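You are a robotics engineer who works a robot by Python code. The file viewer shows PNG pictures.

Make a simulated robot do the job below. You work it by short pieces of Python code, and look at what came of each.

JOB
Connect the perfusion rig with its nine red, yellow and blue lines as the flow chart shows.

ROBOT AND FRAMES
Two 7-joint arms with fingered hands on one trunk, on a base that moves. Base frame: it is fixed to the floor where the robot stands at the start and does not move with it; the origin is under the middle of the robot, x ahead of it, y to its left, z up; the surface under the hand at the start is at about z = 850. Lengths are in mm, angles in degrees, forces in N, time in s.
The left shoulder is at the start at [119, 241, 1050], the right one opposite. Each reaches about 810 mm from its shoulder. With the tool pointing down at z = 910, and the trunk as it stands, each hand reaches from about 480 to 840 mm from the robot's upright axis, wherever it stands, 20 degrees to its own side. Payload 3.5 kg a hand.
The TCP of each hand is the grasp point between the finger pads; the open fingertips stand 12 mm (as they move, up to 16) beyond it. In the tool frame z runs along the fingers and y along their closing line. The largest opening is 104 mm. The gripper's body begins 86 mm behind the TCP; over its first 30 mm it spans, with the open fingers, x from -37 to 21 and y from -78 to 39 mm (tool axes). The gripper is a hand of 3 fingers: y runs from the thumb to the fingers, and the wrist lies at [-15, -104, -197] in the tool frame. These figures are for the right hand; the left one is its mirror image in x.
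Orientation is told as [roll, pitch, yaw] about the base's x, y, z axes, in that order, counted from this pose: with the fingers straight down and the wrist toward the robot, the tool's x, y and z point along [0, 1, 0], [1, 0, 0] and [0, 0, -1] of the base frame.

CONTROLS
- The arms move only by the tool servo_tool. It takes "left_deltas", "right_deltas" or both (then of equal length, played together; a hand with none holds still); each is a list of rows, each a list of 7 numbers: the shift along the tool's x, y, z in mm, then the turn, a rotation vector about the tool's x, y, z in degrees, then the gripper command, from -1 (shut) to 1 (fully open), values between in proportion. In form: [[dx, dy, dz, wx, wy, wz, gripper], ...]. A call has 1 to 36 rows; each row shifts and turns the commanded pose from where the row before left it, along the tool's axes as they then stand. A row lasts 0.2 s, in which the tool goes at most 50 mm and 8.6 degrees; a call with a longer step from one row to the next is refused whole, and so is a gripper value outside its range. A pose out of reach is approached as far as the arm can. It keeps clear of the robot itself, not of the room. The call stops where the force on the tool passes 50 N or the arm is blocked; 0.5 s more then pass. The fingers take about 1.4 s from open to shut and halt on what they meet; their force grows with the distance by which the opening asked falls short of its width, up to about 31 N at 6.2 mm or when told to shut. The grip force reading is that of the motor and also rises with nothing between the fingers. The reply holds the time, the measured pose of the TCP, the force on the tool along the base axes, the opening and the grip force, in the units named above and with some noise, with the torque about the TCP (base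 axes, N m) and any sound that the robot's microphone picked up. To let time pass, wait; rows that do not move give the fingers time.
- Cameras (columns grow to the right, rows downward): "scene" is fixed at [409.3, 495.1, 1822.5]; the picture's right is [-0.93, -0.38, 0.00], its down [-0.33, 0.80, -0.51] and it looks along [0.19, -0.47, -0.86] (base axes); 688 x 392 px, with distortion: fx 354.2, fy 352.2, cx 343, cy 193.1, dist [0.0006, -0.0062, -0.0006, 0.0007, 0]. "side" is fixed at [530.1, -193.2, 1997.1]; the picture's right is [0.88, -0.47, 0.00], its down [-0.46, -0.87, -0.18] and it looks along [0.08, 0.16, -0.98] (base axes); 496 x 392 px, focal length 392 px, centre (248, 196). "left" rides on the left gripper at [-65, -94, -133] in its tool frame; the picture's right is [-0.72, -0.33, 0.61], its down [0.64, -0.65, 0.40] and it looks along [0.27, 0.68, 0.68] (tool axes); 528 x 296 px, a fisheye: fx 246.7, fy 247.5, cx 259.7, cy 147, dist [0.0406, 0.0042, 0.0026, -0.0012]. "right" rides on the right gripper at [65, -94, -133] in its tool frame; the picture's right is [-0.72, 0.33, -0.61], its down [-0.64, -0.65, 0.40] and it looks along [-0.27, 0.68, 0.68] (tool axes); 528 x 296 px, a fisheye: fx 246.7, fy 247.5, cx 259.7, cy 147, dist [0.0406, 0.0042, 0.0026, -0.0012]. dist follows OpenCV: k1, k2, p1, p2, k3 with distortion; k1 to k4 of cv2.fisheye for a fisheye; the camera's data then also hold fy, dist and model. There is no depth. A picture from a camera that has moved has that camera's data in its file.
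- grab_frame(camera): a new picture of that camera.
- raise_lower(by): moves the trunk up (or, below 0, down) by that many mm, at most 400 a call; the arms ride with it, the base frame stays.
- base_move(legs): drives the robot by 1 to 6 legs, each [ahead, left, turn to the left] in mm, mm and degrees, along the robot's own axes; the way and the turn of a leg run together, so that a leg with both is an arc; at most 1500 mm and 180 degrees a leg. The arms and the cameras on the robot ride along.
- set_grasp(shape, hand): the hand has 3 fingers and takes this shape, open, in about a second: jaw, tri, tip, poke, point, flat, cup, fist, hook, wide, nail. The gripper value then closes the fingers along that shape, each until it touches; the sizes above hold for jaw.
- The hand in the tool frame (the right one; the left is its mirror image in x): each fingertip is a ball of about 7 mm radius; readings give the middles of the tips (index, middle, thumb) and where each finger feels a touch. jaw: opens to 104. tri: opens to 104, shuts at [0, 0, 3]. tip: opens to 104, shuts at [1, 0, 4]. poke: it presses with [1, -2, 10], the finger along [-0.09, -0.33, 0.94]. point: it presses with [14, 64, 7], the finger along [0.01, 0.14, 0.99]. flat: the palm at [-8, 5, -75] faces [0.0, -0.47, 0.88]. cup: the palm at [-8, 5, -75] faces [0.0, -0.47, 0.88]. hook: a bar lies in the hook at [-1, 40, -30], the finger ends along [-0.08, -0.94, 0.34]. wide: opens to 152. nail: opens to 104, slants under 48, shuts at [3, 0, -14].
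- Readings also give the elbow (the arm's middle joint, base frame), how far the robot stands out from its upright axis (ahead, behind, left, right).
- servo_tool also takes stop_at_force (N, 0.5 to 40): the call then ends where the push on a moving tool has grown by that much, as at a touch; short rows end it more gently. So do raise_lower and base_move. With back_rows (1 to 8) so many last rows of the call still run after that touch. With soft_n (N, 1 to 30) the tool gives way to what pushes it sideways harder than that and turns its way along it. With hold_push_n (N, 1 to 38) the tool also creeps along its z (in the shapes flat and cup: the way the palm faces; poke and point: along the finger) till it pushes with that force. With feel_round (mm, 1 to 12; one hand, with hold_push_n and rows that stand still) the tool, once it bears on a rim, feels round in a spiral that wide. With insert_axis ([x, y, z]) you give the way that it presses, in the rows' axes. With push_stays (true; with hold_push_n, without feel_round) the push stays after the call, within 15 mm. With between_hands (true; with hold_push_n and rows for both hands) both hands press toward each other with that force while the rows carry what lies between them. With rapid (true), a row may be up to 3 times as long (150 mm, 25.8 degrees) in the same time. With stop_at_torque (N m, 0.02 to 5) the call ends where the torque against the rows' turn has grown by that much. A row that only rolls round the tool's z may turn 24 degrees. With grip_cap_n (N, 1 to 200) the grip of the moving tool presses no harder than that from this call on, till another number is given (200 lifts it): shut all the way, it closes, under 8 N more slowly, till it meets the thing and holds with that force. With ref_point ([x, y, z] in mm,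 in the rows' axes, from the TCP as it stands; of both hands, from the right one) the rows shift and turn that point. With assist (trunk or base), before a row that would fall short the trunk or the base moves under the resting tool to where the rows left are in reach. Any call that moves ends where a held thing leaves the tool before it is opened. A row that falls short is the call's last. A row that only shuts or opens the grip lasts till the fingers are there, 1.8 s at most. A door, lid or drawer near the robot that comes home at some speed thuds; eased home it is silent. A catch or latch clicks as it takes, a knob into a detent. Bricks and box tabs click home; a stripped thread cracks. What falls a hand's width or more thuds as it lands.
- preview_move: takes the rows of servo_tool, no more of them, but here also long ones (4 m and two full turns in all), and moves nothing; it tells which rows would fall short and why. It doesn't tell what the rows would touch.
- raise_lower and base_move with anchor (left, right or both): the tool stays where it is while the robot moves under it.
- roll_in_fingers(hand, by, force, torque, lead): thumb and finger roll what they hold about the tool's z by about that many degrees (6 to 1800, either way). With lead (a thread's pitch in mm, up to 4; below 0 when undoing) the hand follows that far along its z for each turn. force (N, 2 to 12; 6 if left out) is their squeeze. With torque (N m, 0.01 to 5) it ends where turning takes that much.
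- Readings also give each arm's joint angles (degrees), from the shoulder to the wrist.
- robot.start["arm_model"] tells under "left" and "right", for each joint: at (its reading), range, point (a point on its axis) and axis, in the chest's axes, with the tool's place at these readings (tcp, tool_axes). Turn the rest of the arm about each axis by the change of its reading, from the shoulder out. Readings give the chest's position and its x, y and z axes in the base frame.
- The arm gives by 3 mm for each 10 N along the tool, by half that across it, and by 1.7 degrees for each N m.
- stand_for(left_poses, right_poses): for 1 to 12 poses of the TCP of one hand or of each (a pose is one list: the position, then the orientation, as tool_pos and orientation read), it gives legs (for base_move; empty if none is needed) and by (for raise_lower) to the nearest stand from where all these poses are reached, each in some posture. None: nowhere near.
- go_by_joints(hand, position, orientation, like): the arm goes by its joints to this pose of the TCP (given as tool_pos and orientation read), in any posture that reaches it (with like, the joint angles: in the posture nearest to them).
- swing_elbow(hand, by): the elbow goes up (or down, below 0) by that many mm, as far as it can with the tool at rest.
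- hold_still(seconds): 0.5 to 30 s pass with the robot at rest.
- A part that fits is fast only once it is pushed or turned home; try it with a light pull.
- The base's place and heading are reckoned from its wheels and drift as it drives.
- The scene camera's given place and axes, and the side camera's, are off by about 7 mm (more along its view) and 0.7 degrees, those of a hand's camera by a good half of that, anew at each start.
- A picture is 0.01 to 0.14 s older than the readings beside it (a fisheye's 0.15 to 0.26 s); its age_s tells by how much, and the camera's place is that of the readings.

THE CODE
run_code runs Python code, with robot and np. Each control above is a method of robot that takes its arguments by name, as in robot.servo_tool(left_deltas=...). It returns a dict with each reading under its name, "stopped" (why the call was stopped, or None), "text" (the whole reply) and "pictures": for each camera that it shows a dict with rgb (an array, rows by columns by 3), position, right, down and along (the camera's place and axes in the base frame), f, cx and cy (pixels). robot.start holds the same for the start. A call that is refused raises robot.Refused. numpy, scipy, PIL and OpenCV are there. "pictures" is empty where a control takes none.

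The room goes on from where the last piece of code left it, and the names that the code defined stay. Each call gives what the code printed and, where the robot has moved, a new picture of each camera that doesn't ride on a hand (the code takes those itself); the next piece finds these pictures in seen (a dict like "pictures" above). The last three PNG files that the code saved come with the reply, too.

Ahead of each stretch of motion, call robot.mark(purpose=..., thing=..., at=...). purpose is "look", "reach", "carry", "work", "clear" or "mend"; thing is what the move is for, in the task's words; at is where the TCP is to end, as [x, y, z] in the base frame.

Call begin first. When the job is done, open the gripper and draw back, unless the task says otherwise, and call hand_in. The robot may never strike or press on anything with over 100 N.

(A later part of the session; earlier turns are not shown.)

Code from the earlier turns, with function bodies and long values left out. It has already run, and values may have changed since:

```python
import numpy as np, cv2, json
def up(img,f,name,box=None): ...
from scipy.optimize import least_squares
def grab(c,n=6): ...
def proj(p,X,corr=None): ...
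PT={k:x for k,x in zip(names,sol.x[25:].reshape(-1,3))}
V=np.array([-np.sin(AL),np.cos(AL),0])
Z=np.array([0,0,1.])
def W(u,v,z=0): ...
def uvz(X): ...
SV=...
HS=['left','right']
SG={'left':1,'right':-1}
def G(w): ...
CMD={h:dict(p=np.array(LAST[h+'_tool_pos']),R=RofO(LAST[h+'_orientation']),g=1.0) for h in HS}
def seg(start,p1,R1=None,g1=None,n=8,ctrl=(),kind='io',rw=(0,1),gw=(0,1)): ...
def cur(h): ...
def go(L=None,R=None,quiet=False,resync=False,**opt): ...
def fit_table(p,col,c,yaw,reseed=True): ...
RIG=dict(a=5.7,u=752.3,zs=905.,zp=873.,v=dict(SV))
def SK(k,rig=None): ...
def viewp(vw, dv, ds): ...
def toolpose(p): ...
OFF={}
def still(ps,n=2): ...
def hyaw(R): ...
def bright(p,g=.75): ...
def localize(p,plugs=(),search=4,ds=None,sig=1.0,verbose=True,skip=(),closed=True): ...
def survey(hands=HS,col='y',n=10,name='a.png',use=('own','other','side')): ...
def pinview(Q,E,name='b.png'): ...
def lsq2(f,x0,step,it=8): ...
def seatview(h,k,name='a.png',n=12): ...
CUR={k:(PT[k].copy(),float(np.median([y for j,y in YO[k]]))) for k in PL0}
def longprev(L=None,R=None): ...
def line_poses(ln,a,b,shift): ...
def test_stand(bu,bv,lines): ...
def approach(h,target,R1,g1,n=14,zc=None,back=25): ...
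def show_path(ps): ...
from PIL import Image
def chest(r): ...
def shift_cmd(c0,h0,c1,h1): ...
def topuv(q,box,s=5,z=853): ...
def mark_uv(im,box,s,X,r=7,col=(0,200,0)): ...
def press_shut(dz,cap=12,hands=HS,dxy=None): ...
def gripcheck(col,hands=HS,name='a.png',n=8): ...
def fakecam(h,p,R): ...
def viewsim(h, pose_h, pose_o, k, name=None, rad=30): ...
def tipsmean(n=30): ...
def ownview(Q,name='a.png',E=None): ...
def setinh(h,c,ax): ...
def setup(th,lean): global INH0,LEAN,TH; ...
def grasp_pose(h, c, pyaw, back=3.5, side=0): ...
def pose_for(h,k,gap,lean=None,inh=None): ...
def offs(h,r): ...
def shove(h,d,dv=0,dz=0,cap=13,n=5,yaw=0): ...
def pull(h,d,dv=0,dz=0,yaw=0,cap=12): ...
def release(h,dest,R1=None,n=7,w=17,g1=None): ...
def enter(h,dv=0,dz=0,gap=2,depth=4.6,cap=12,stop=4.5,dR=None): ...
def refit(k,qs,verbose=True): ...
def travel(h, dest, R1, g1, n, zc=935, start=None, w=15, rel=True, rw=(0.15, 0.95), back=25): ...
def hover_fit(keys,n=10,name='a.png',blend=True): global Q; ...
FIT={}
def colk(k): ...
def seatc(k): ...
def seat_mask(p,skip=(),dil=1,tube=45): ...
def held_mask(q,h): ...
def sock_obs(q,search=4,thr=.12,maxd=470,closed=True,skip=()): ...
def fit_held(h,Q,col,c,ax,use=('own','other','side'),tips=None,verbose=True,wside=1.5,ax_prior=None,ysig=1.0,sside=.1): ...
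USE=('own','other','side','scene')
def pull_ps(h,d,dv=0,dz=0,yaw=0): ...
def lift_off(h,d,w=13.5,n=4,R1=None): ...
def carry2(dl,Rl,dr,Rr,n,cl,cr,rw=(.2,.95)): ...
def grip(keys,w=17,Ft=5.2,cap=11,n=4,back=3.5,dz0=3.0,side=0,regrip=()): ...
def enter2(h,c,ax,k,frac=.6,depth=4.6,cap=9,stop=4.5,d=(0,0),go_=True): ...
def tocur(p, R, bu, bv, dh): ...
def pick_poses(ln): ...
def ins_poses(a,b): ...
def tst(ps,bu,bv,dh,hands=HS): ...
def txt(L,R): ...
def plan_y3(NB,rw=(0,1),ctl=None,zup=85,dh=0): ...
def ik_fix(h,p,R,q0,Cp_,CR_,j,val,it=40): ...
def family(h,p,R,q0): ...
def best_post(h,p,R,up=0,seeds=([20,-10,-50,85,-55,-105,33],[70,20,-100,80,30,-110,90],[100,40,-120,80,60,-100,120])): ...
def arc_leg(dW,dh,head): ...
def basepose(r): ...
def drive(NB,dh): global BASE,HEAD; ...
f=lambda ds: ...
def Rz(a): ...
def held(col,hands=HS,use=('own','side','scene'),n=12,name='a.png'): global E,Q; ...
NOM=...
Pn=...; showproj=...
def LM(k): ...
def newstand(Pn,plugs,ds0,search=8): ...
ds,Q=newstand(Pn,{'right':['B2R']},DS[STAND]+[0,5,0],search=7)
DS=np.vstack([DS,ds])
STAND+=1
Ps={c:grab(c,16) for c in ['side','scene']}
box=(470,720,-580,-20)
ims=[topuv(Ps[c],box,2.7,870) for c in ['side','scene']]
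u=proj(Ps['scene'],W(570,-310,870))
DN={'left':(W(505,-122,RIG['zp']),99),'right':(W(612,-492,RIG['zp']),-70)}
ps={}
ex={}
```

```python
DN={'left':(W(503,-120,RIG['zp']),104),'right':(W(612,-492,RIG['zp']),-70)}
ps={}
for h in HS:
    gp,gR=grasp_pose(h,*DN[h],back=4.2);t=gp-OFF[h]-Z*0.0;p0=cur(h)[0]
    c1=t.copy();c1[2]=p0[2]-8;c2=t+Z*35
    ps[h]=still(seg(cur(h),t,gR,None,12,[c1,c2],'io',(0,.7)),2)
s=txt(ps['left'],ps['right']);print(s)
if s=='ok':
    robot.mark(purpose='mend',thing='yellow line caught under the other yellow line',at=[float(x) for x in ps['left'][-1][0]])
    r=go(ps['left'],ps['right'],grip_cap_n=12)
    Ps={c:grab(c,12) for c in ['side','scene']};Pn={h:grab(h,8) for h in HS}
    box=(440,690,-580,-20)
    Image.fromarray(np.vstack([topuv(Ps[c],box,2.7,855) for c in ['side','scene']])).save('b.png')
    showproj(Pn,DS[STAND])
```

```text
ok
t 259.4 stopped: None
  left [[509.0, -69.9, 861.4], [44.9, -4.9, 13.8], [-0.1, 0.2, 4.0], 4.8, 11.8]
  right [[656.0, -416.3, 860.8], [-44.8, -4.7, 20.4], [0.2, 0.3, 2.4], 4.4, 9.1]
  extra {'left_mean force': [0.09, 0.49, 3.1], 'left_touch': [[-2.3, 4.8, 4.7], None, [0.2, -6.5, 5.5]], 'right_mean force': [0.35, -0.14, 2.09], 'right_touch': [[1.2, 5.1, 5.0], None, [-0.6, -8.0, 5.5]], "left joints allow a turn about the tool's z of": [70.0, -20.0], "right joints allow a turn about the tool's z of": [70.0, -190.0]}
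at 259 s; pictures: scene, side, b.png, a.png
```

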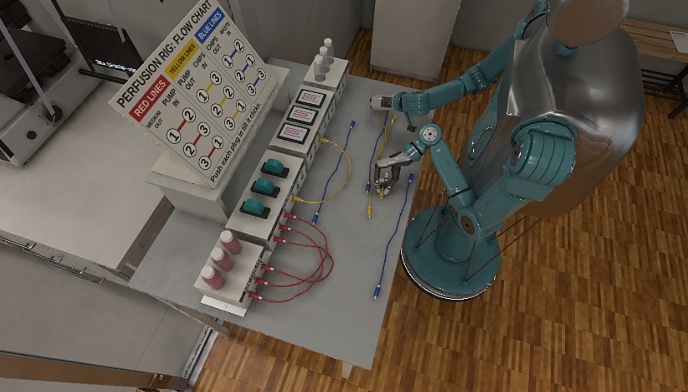

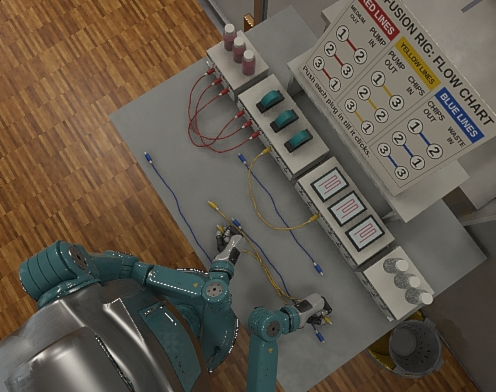

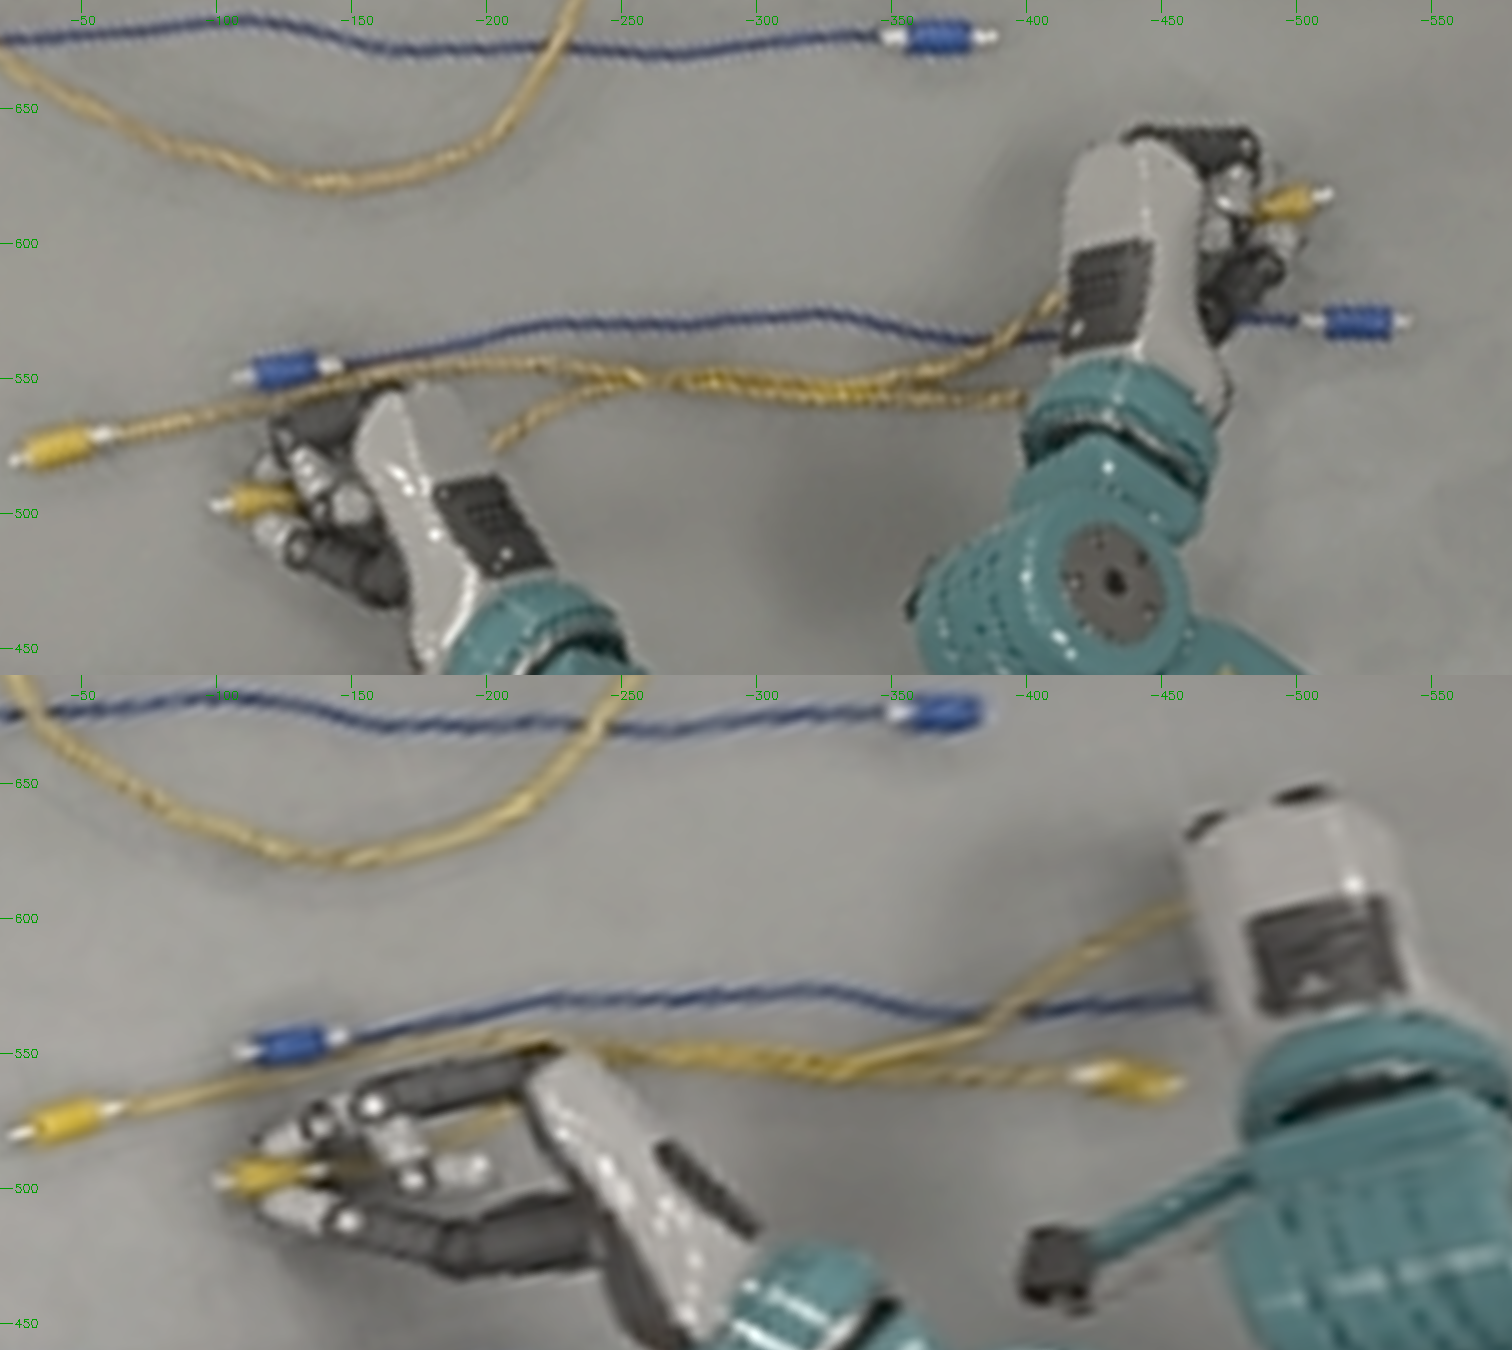

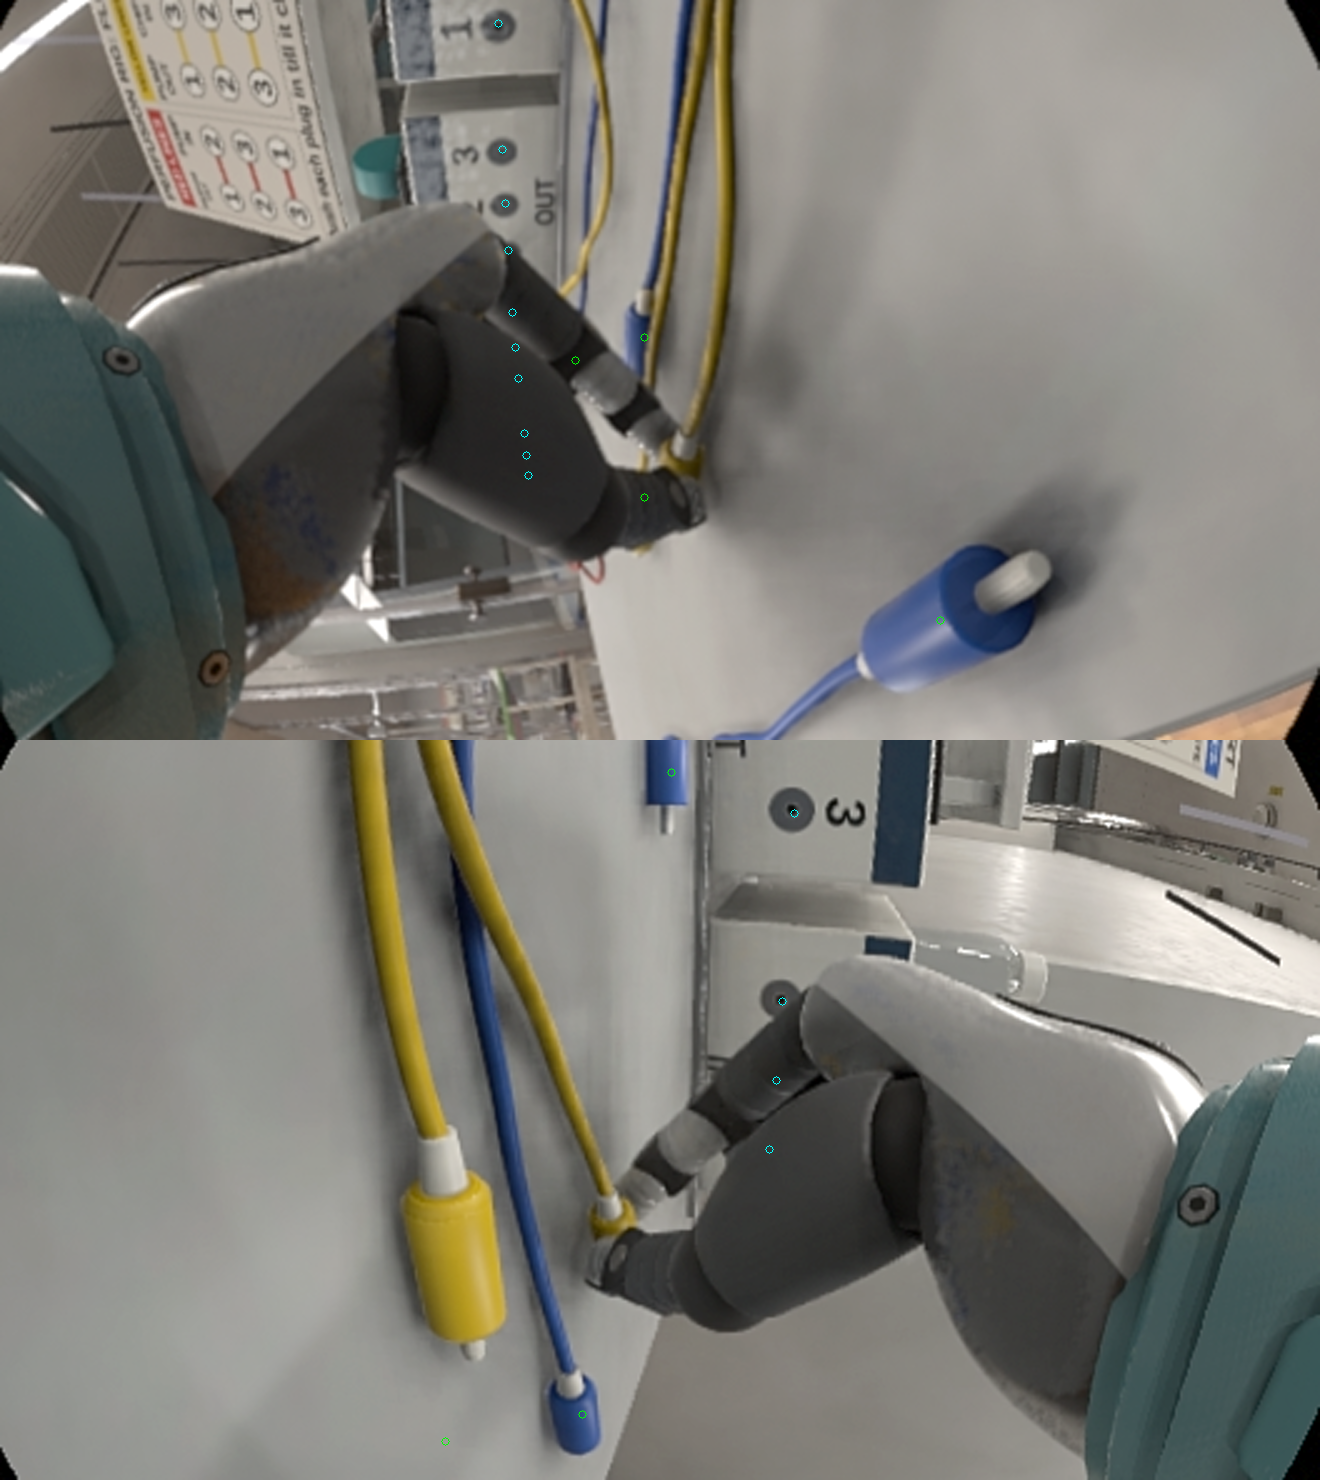

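```python
CUR['Y3L']=DN['left'];CUR['Y3R']=DN['right']
CUR['Y2L']=(W(525,-40,RIG['zp']),106);CUR['Y2R']=(W(540,-437,RIG['zp']),-87)
qR=localize(Pn['right'])['q']
f=refit('Y2L',[(Ps['side'],None),(Ps['scene'],None)]);CUR['Y2L']=((f[0][0]+f[1][0])/2,(f[0][1]+f[1][1])/2)
f=refit('Y2R',[(Ps['scene'],None),(qR,None)]);CUR['Y2R']=((f[0][0]+f[1][0])/2,f[1][1])
K={'left':'Y2L','right':'Y2R'};ps={}
for h,k in K.items():
    gp,gR=grasp_pose(h,*CUR[k]);t=gp+Z*17-OFF[h];p0,R0_,g=cur(h);a=[(p0,R0_,G(16))]
    ps[h]=still(a+seg(a[0],t,gR,None,8,[p0+Z*42,t+Z*22],'io',(.25,1)),2);show_path(ps[h])
s=txt(ps['left'],ps['right']);print(s)
if s=='ok':
    robot.mark(purpose='reach',thing='plugs of the upper yellow line',at=[float(x) for x in ps['left'][-1][0]])
    r=go(ps['left'],ps['right']);hover_fit(K)
```

```text
right dv [ 0.31 -1.12  0.89 -0.02 -0.04 -0.05] {'CO3': [-0.03, 0.06, 0.19], 'W1': [0.17, -0.06, 0.3]}
Y2L side [524.8 -42.6 856.6] 112.8 1.06
Y2L scene [524.4 -41.8 856.6] 111.4 1.13
Y2R scene [ 540.  -436.3  856.6] -91.5 0.83
Y2R right [ 537.8 -435.5  856.6] -90.0 2.19
[[500, -121, 862, 14], [500, -120, 871, 14], [502, -113, 882, 14], [506, -100, 890, 15], [511, -82, 894, 17], [516, -64, 894, 18], [520, -51, 890, 20], [522, -44, 884, 21], [522, -43, 879, 22], [522, -43, 879, 22], [522, -43, 879, 22]]
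[[611, -482, 861, 20], [609, -481, 870, 20], [603, -477, 881, 20], [591, -467, 889, 18], [575, -454, 893, 13], [559, -442, 893, 9], [547, -432, 888, 5], [541, -428, 883, 2], [540, -427, 878, 0], [540, -427, 878, 0], [540, -427, 878, 0]]
ok
t 263.7 stopped: None
  left [[522.8, 10.6, 878.4], [44.9, -4.3, 22.0], [0.0, -0.4, -0.6], 14.1, 0.1]
  right [[577.8, -371.4, 876.5], [-44.9, -4.8, 0.3], [0.0, 0.0, 0.1], 14.9, 0.1]
  extra {'left_mean force': [0.15, 0.12, 0.23], 'right_mean force': [-0.28, -0.28, 0.2], "left joints allow a turn about the tool's z of": [70.0, -10.0], "right joints allow a turn about the tool's z of": [10.0, -190.0]}
left dv [ 0.39 -1.56 -0.2  -0.03 -0.   -0.05] {'SPI3': [-0.07, 0.31, 0.3], 'SPO1': [0.66, -0.1, 0.3], 'PO2': [-0.06, -0.05, 0.12]}
right dv [ 0.74  0.7   0.44 -0.06 -0.03  0.07] {'CO3': [-0.03, 0.03, 0.16], 'W1': [-0.03, -0.03, 0.16], 'W2': [-0.0, -0.0, 0.16], 'W3': [0.29, -0.05, 0.25]}
left Y2L moved [-1.5 -2.5  0. ] yaw 109.5 was 112.1 e 1.14 off [ 6.  -4.8 -0.9]
right Y2R moved [0.1 2.2 0. ] yaw -86.7 was -90.0 e 1.37 off [ 0.6 -2.7 -1.1]
at 265 s; pictures: scene, side, a.png
```

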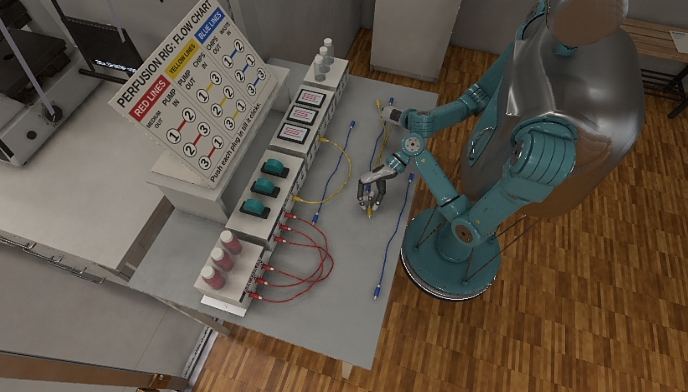

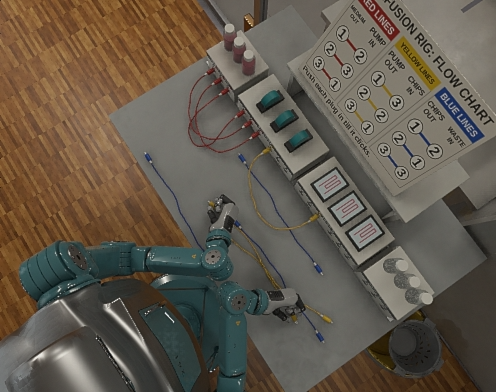

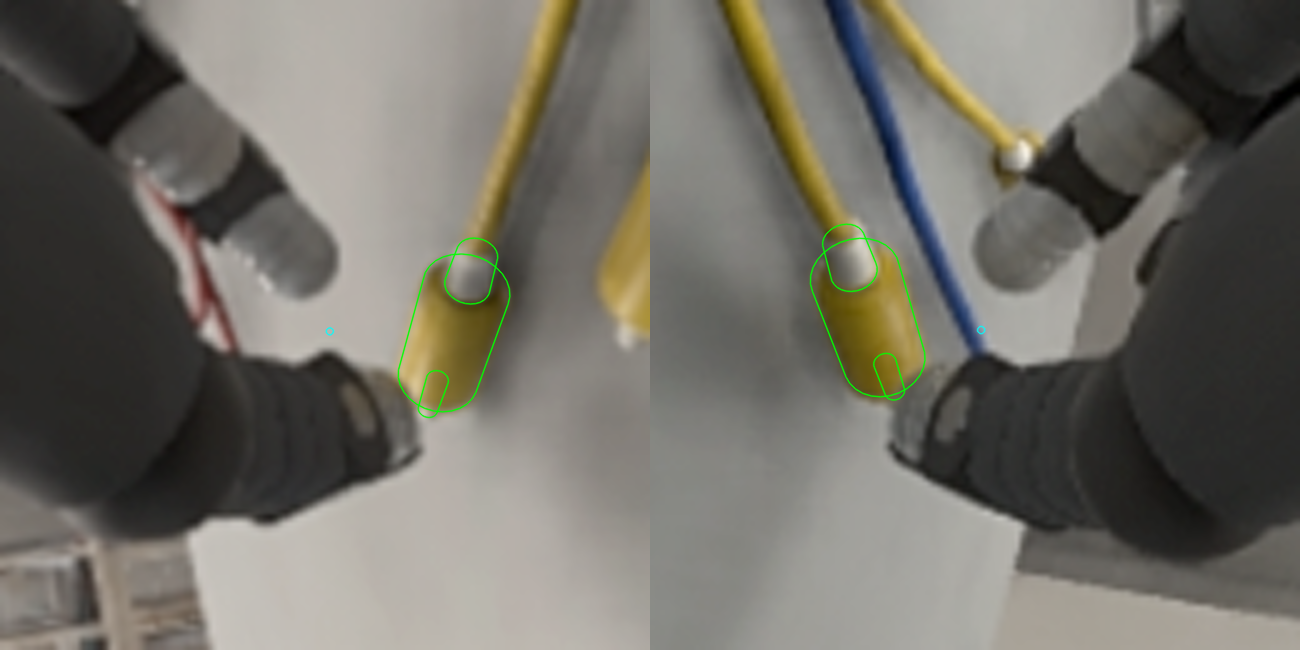

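```python
for h,k in K.items(): CUR[k]=(.6*FIT[k][0]+.4*CUR[k][0],.6*FIT[k][1]+.4*CUR[k][1])
robot.mark(purpose='reach',thing='plugs of the upper yellow line',at=[float(x) for x in CUR['Y2L'][0]-OFF['left']])
r=grip(K,dz0=2.8,Ft=4.8,cap=12)
Q={h:localize(grab(h,10))['q'] for h in HS};ownview(Q)
```

```text
left press 5.75 [None, None, [-1.4, -19.2, 12.0]] [[0.0, 14.5, 3.8], [9.1, -3.9, -46.8], [2.2, -15.9, 2.5]]
right press 4.15 [None, None, [0.8, -19.5, 12.6]] [[0.0, 15.5, 4.6], [-9.2, -3.8, -47.4], [-1.7, -15.3, 3.5]]
t 267.8 None
left F [-0.58, 0.2, 5.74] [[-2.2, 8.6, 3.3], [9.5, -3.2, -53.3], [2.0, -11.7, 3.2]]
left index [-0.4 -1.3  4. ] 3.2 thumb [-1.   5.4 -0.8] -0.3 sep 20.7 w 8.1 N 12.0
right F [-0.12, 0.17, 5.34] [[0.9, 9.6, 4.6], [-9.0, -3.2, -52.0], [-2.3, -11.2, 2.7]]
right index [-0.3 -2.8  1.8] 1.3 thumb [0.6 4.7 1.1] 0.8 sep 21.1 w 3.6 N 11.8
left dv [ 0.45 -1.05  0.52 -0.   -0.03 -0.06] {'SPO1': [0.53, 0.2, 0.3], 'PO2': [-0.07, -0.05, 0.12]}
right dv [ 0.05 -0.71  0.53 -0.04 -0.03 -0.03] {'CO3': [-0.02, 0.04, 0.16], 'W1': [-0.01, -0.03, 0.13], 'W2': [0.17, 0.03, 0.25]}
at 268 s; pictures: scene, side, a.png
```

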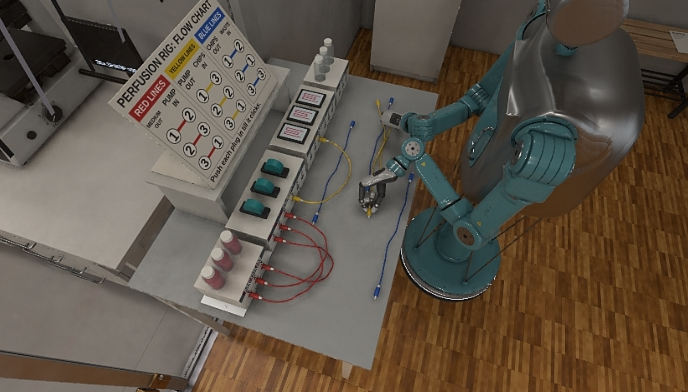

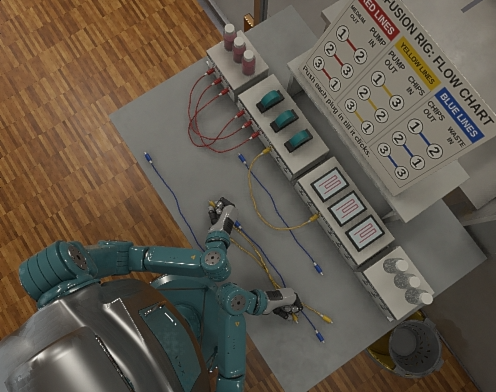

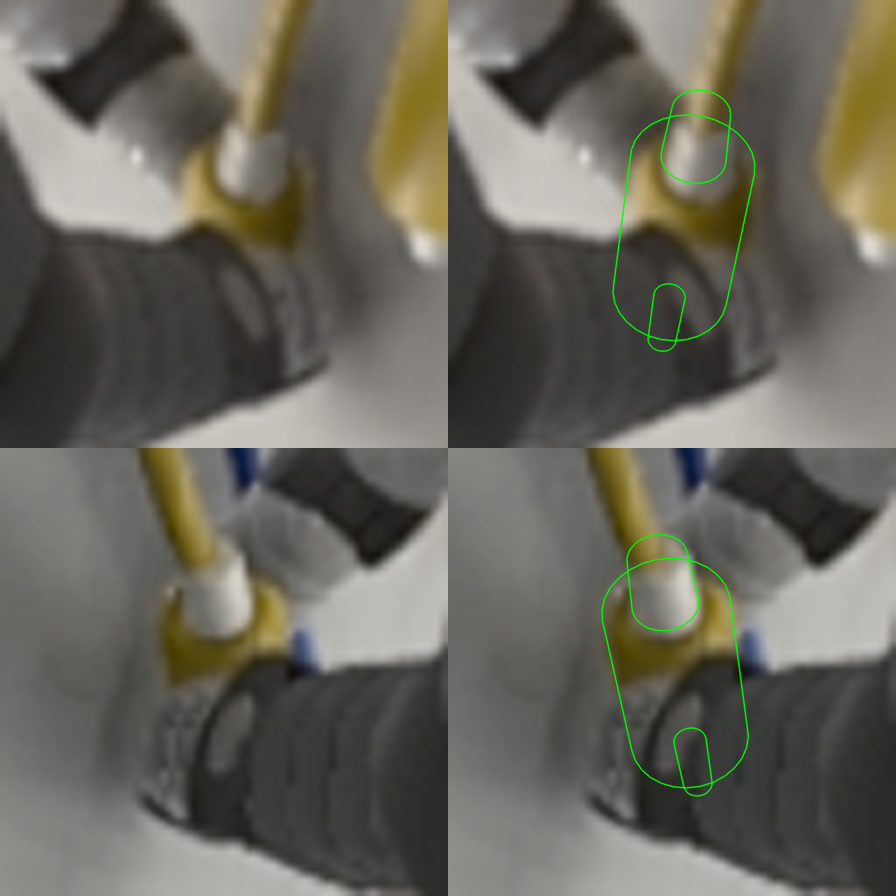

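```python
pL,RL,_=cur('left');pR,RR,_=cur('right')
ps={}
for h,(p0,R0_),d in (('left',(pL,RL),W(45,-4,92)),('right',(pR,RR),W(35,28,92))):
    t=p0+d
    ps[h]=still(seg(cur(h),t,Rz(-22*SG[h])@R0_,None,9,[p0+Z*45+V*d@V*V*.35 if False else p0+W(0,(d@V)*.4,55)],'io',(.25,1)),1)
print([int(np.linalg.norm(a[0]-b[0])) for a,b in zip(ps['left'],ps['right'])],np.linalg.norm(pL-pR))
s=txt(ps['left'],ps['right']);print(s)
if s=='ok':
    robot.mark(purpose='carry',thing='yellow line for PUMP OUT 2 and CHIPS IN 2',at=[float(x) for x in ps['left'][-1][0]])
    r=go(ps['left'],ps['right'],grip_cap_n=12)
    for h in HS: offs(h,r)
    INH={h:NOM[h] for h in HS};held('y',name='b.png');Pn={h:Q[h] for h in HS}
    Image.fromarray(np.vstack([cv2.resize(bright(Q[h])['rgb'],None,fx=2,fy=2,interpolation=cv2.INTER_CUBIC) for h in HS])).save('a.png')
    Image.fromarray(np.vstack([topuv(Q[c],(440,690,-580,20),2.4,855) for c in ['side','scene']])).save('c.png')
```

```text
[381, 378, 375, 370, 366, 361, 357, 353, 350, 350] 383.07400923512955
ok
t 270.3 stopped: None
  left [[565.8, 9.3, 951.3], [45.1, -4.6, -1.5], [0.0, 0.5, -0.6], 6.8, 5.4]
  right [[610.1, -338.2, 951.6], [-44.8, -4.7, 24.5], [0.0, 0.2, -1.0], 5.2, 5.7]
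  extra {'left_touch': [[-1.2, 4.2, 3.4], None, [1.2, -8.2, 2.7]], 'right_touch': [[1.4, 5.2, 4.2], None, [-1.0, -7.5, 2.6]], "left joints allow a turn about the tool's z of": [260.0, -80.0], "right joints allow a turn about the tool's z of": [50.0, -200.0]}
left index [ 0.4 -4.2 -0.4] -0.2 thumb [0.7 4.9 0.6] -0.5 sep 21.7 w 6.8 N 5.4
right index [ 0.  -5.2 -0.2] 0.3 thumb [ 0.   4.6 -0.6] -0.8 sep 22.7 w 5.2 N 5.7
left in tool [ 0.8 -0.5  7.9] yaw 82.0 pitch -0.5 tips above axis 2.3 along -4.5 e 0.84 ['own', 'side', 'scene'] shifts [ 0.68 -0.13 -0.19 -0.19  0.1  -0.43]
    axis in tool [-0.4  0.1  0.4]
right in tool [-1.1  0.5  9.3] yaw -76.1 pitch -7.4 tips above axis 2.2 along -5.0 e 1.21 ['own', 'side', 'scene'] shifts [-0.32  0.82  0.11 -0.15  0.    0.  ]
    axis in tool [ 5.3 -4.7  4.5]
at 270 s; pictures: scene, side, b.png, a.png, c.png
```

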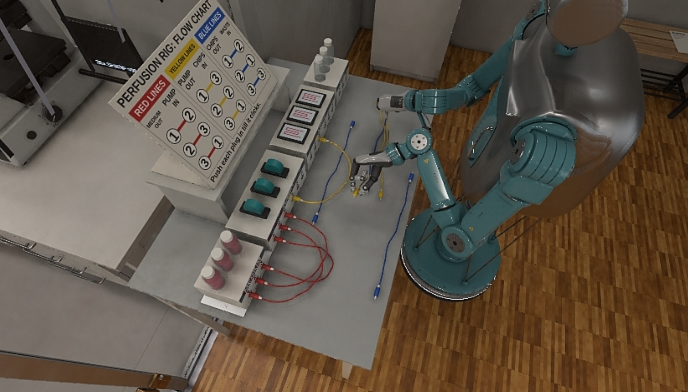

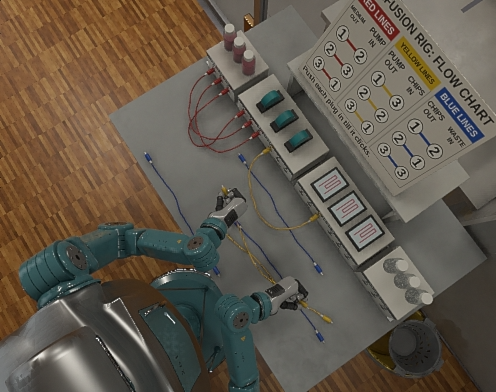

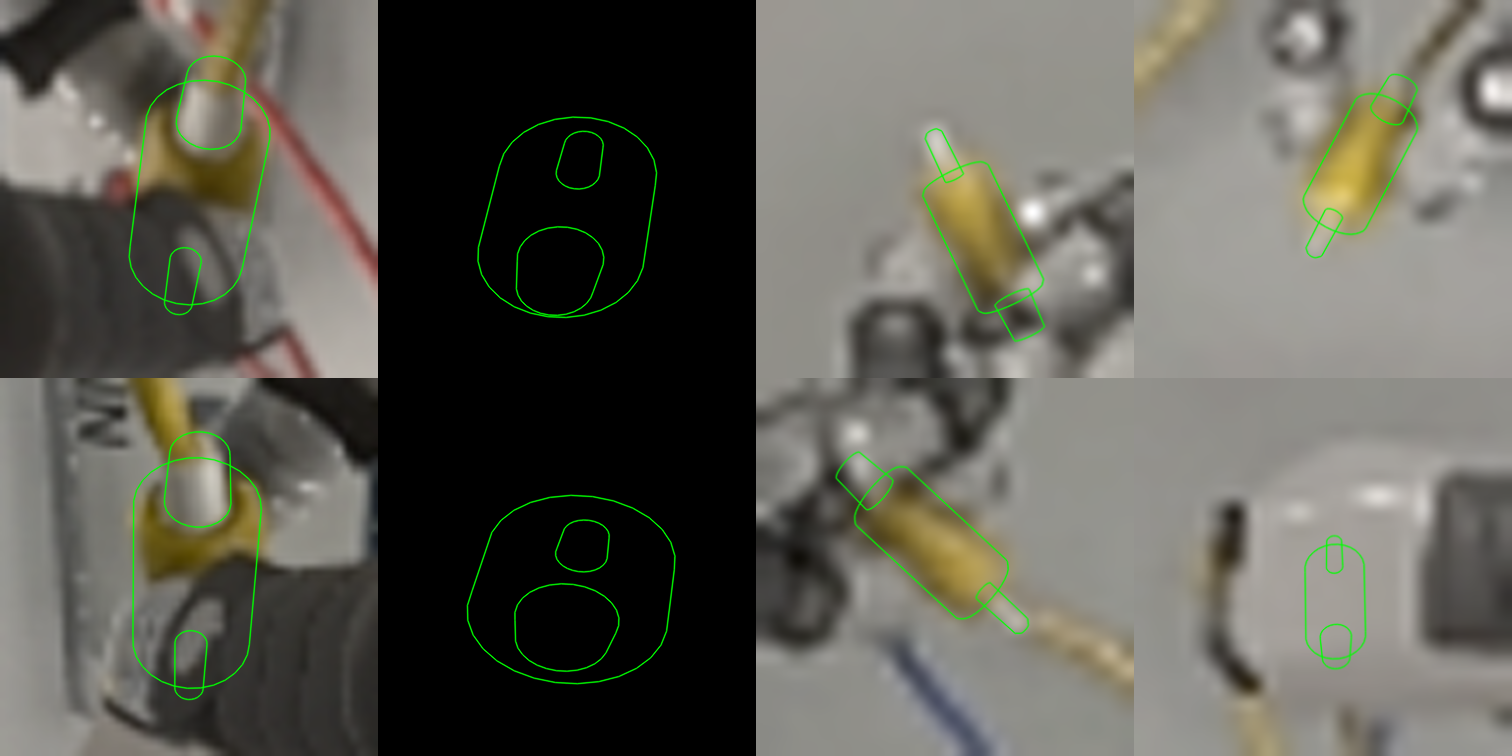

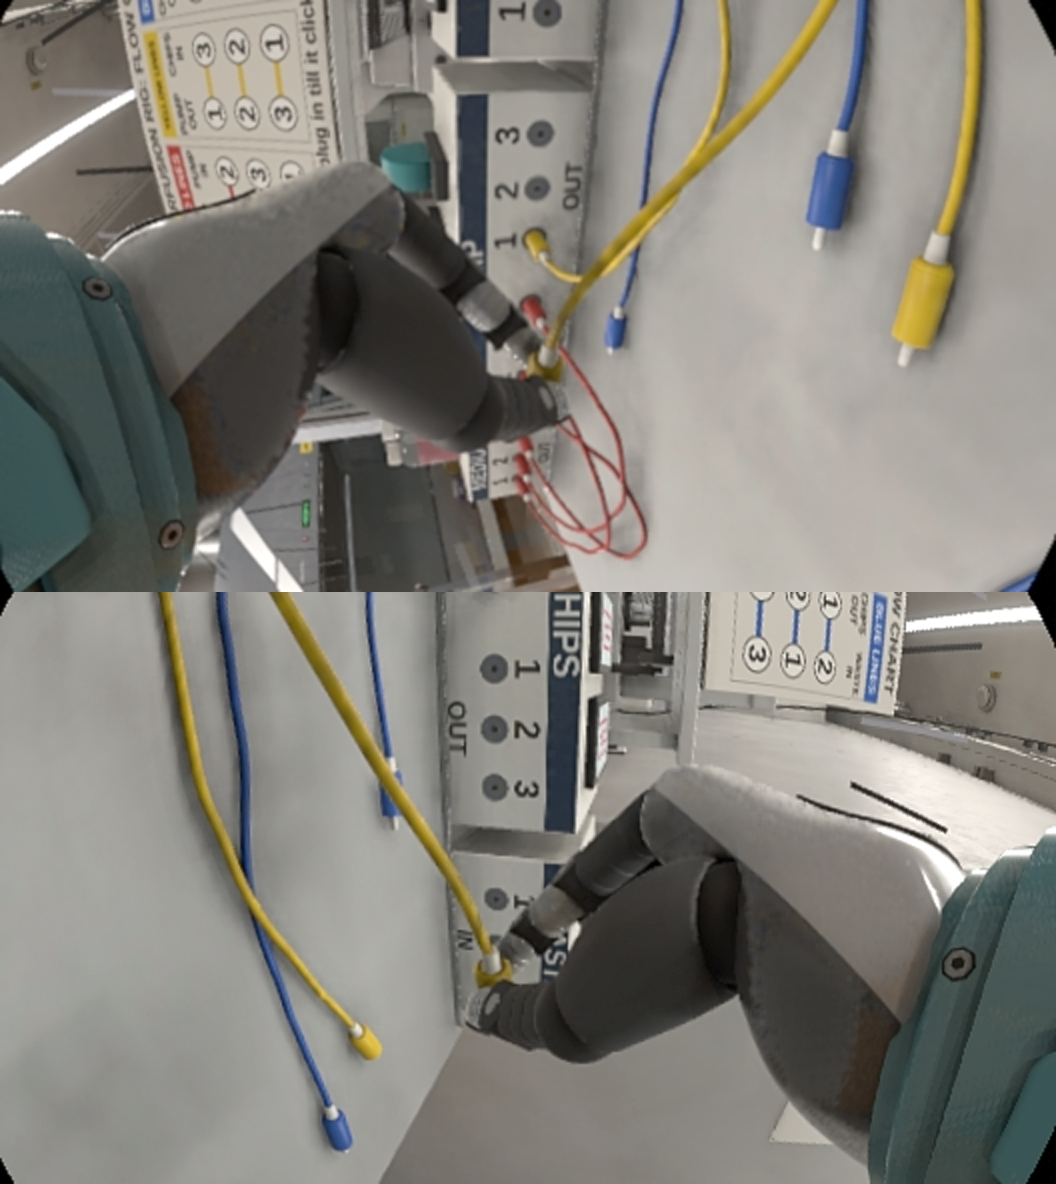

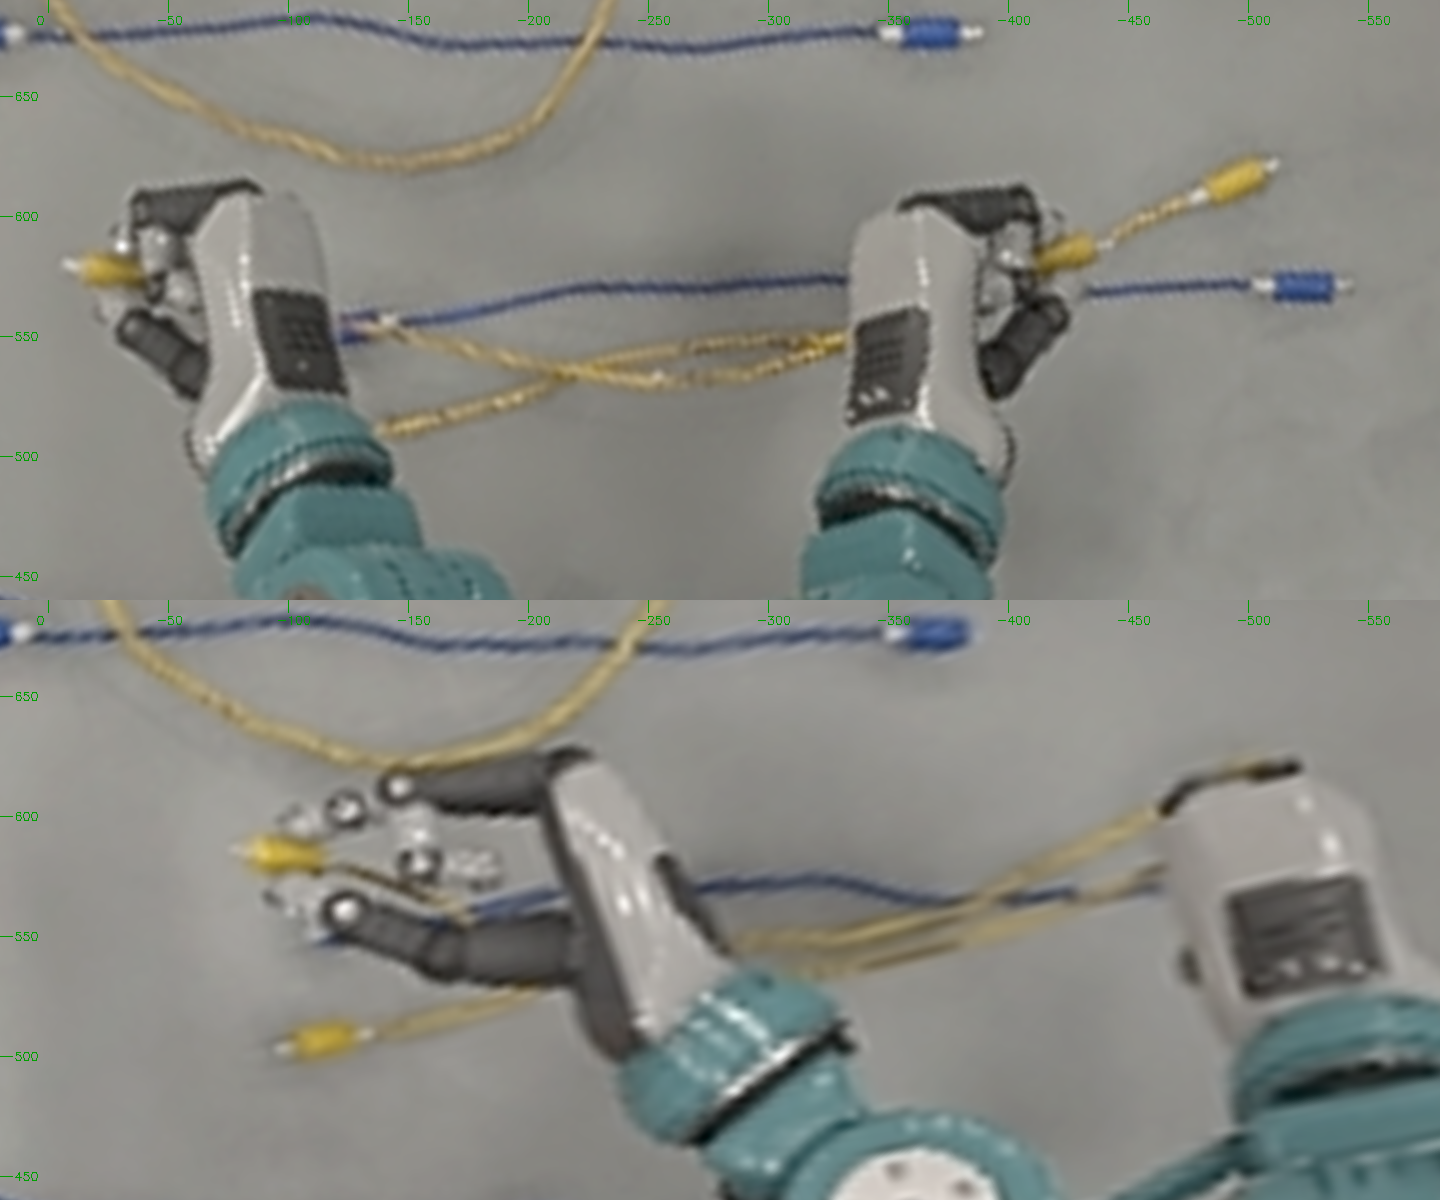

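```python
TG={'left':'PO2','right':'CI2'}
INH={'left':(np.array([1.3,-.6,7.8]),NOM['left'][1]),'right':(np.array([-1.8,-.4,7.9]),NOM['right'][1])}
d={h:pose_for(h,TG[h],7.5) for h in HS};dl,dr=d['left'][0]-OFF['left'],d['right'][0]-OFF['right']
pl,pr=carry2(dl,d['left'][1],dr,d['right'][1],18,[W(650,-45,962),W(705,-41,962),dl+W(-8,0,30)],[W(670,-385,962),W(705,-235,962),dr+W(-8,0,30)],rw=(0,.85))
if txt(pl,pr)=='ok':
    robot.mark(purpose='carry',thing='yellow line to PUMP OUT 2 and CHIPS IN 2',at=[float(x) for x in dl])
    r=go(pl,pr,grip_cap_n=12)
    for h in HS: offs(h,r)
    Q,E,Ln=survey(HS,'y',n=14,use=USE);pinview(Q,E)
```

```text
[[576, -47, 953, -5], [588, -47, 954, -8], [602, -46, 955, -13], [617, -46, 956, -18], [632, -45, 957, -24], [647, -44, 956, -30], [661, -43, 955, -36], [673, -42, 952, -43], [684, -41, 949, -50], [692, -40, 944, -57], [699, -39, 938, -64], [704, -38, 931, -70], [707, -37, 924, -77], [710, -36, 918, -82], [712, -36, 911, -84], [713, -36, 906, -84], [714, -36, 901, -84], [715, -36, 897, -84]]
[[586, -396, 952, 27], [600, -391, 953, 30], [614, -382, 955, 34], [629, -370, 956, 38], [644, -354, 956, 43], [658, -335, 956, 49], [671, -314, 955, 54], [682, -292, 952, 60], [691, -271, 948, 66], [698, -252, 944, 72], [704, -235, 938, 78], [708, -222, 931, 84], [712, -212, 924, 89], [714, -205, 918, 94], [716, -201, 911, 96], [718, -199, 906, 96], [719, -198, 901, 96], [720, -198, 897, 96]]
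spacing [348, 344, 336, 324, 309, 291, 271, 250, 230, 212, 196, 184, 175, 169, 165, 163, 162, 162]
apex u [498, 507, 516, 523, 529, 534, 539, 542, 545, 547, 549, 551, 553, 554, 555, 556, 557, 558]
left_deltas 20 max step 15.3 6.9
right_deltas 20 max step 24.6 6.0
every row is in reach
left fingertips at the last pose, as now bent (base frame): [[717.0, 28.0, 893.0], [679.0, 39.0, 943.0], [716.0, 50.0, 894.0]]
right fingertips at the last pose, as now bent (base frame): [[734.0, -112.0, 896.0], [699.0, -132.0, 945.0], [737.0, -134.0, 896.0]]
t 274.6 stopped: None
  left [[713.7, 36.3, 896.2], [45.1, -4.8, -84.1], [-0.4, 0.3, -0.2], 7.8, 5.4]
  right [[733.6, -122.6, 898.7], [-45.5, -4.6, 96.0], [-0.8, -0.1, 0.5], 2.8, 5.2]
  extra {'left_mean force': [0.16, -0.21, 0.28], 'left_touch': [[-1.0, 4.0, 3.3], None, [1.1, -6.8, 2.8]], 'right_mean force': [0.1, 0.03, -0.3], 'right_touch': [[1.0, 5.5, 4.0], None, [-1.1, -6.7, 4.2]], "left joints allow a turn about the tool's z of": [220.0, -360.0], "right joints allow a turn about the tool's z of": [30.0, -80.0]}
left index [ 0.6 -4.4 -0.5] -0.4 thumb [-0.5  6.5  0.1] -0.1 sep 22.0 w 7.8 N 5.4
right index [-0.2 -4.5 -1. ] -0.5 thumb [-0.1  5.4  1. ] 0.2 sep 22.3 w 2.8 N 5.2
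left dv [ 0.26 -2.5  -0.5  -0.09 -0.    0.02] {'SPO1': [0.4, -0.65, 0.45], 'CI1': [-0.24, 0.13, 0.25], 'CI2': [0.03, 0.07, 0.28]}
right dv [ 1.22 -1.64 -1.11  0.07  0.02 -0.11] {'PO2': [0.06, -0.08, 0.26], 'PO3': [0.04, 0.07, 0.13], 'SCI3': [-0.63, -0.11, 0.42]}
left rigid prediction [-6.8 -1.9 -1. ]
left in tool [ 2.1 -1.7  7.4] yaw -4.5 pitch 3.5 tips above axis 1.6 along -4.4 e 1.1 ['own', 'other', 'side', 'scene'] shifts [ 0.4  -0.23  0.04  0.05 -0.08 -0.08 -0.03 -0.15]
   tip-socket PO2 [-6.6 -2.3  1. ] off [ 6.8 -6.5 -2. ]
right rigid prediction [-5.5 -3.1  1.4]
right in tool [-2.7 -0.1  8.4] yaw -1.5 pitch 3.5 tips above axis 1.3 along -4.9 e 0.89 ['own', 'other', 'side', 'scene'] shifts [ 0.16  0.21  0.03  0.01 -0.06 -0.01  0.08  0.  ]
   tip-socket CI2 [-4.6 -3.2  2.8] off [ 2.8 -5.4  0.1]
at 275 s; pictures: scene, side, a.png, b.png
```

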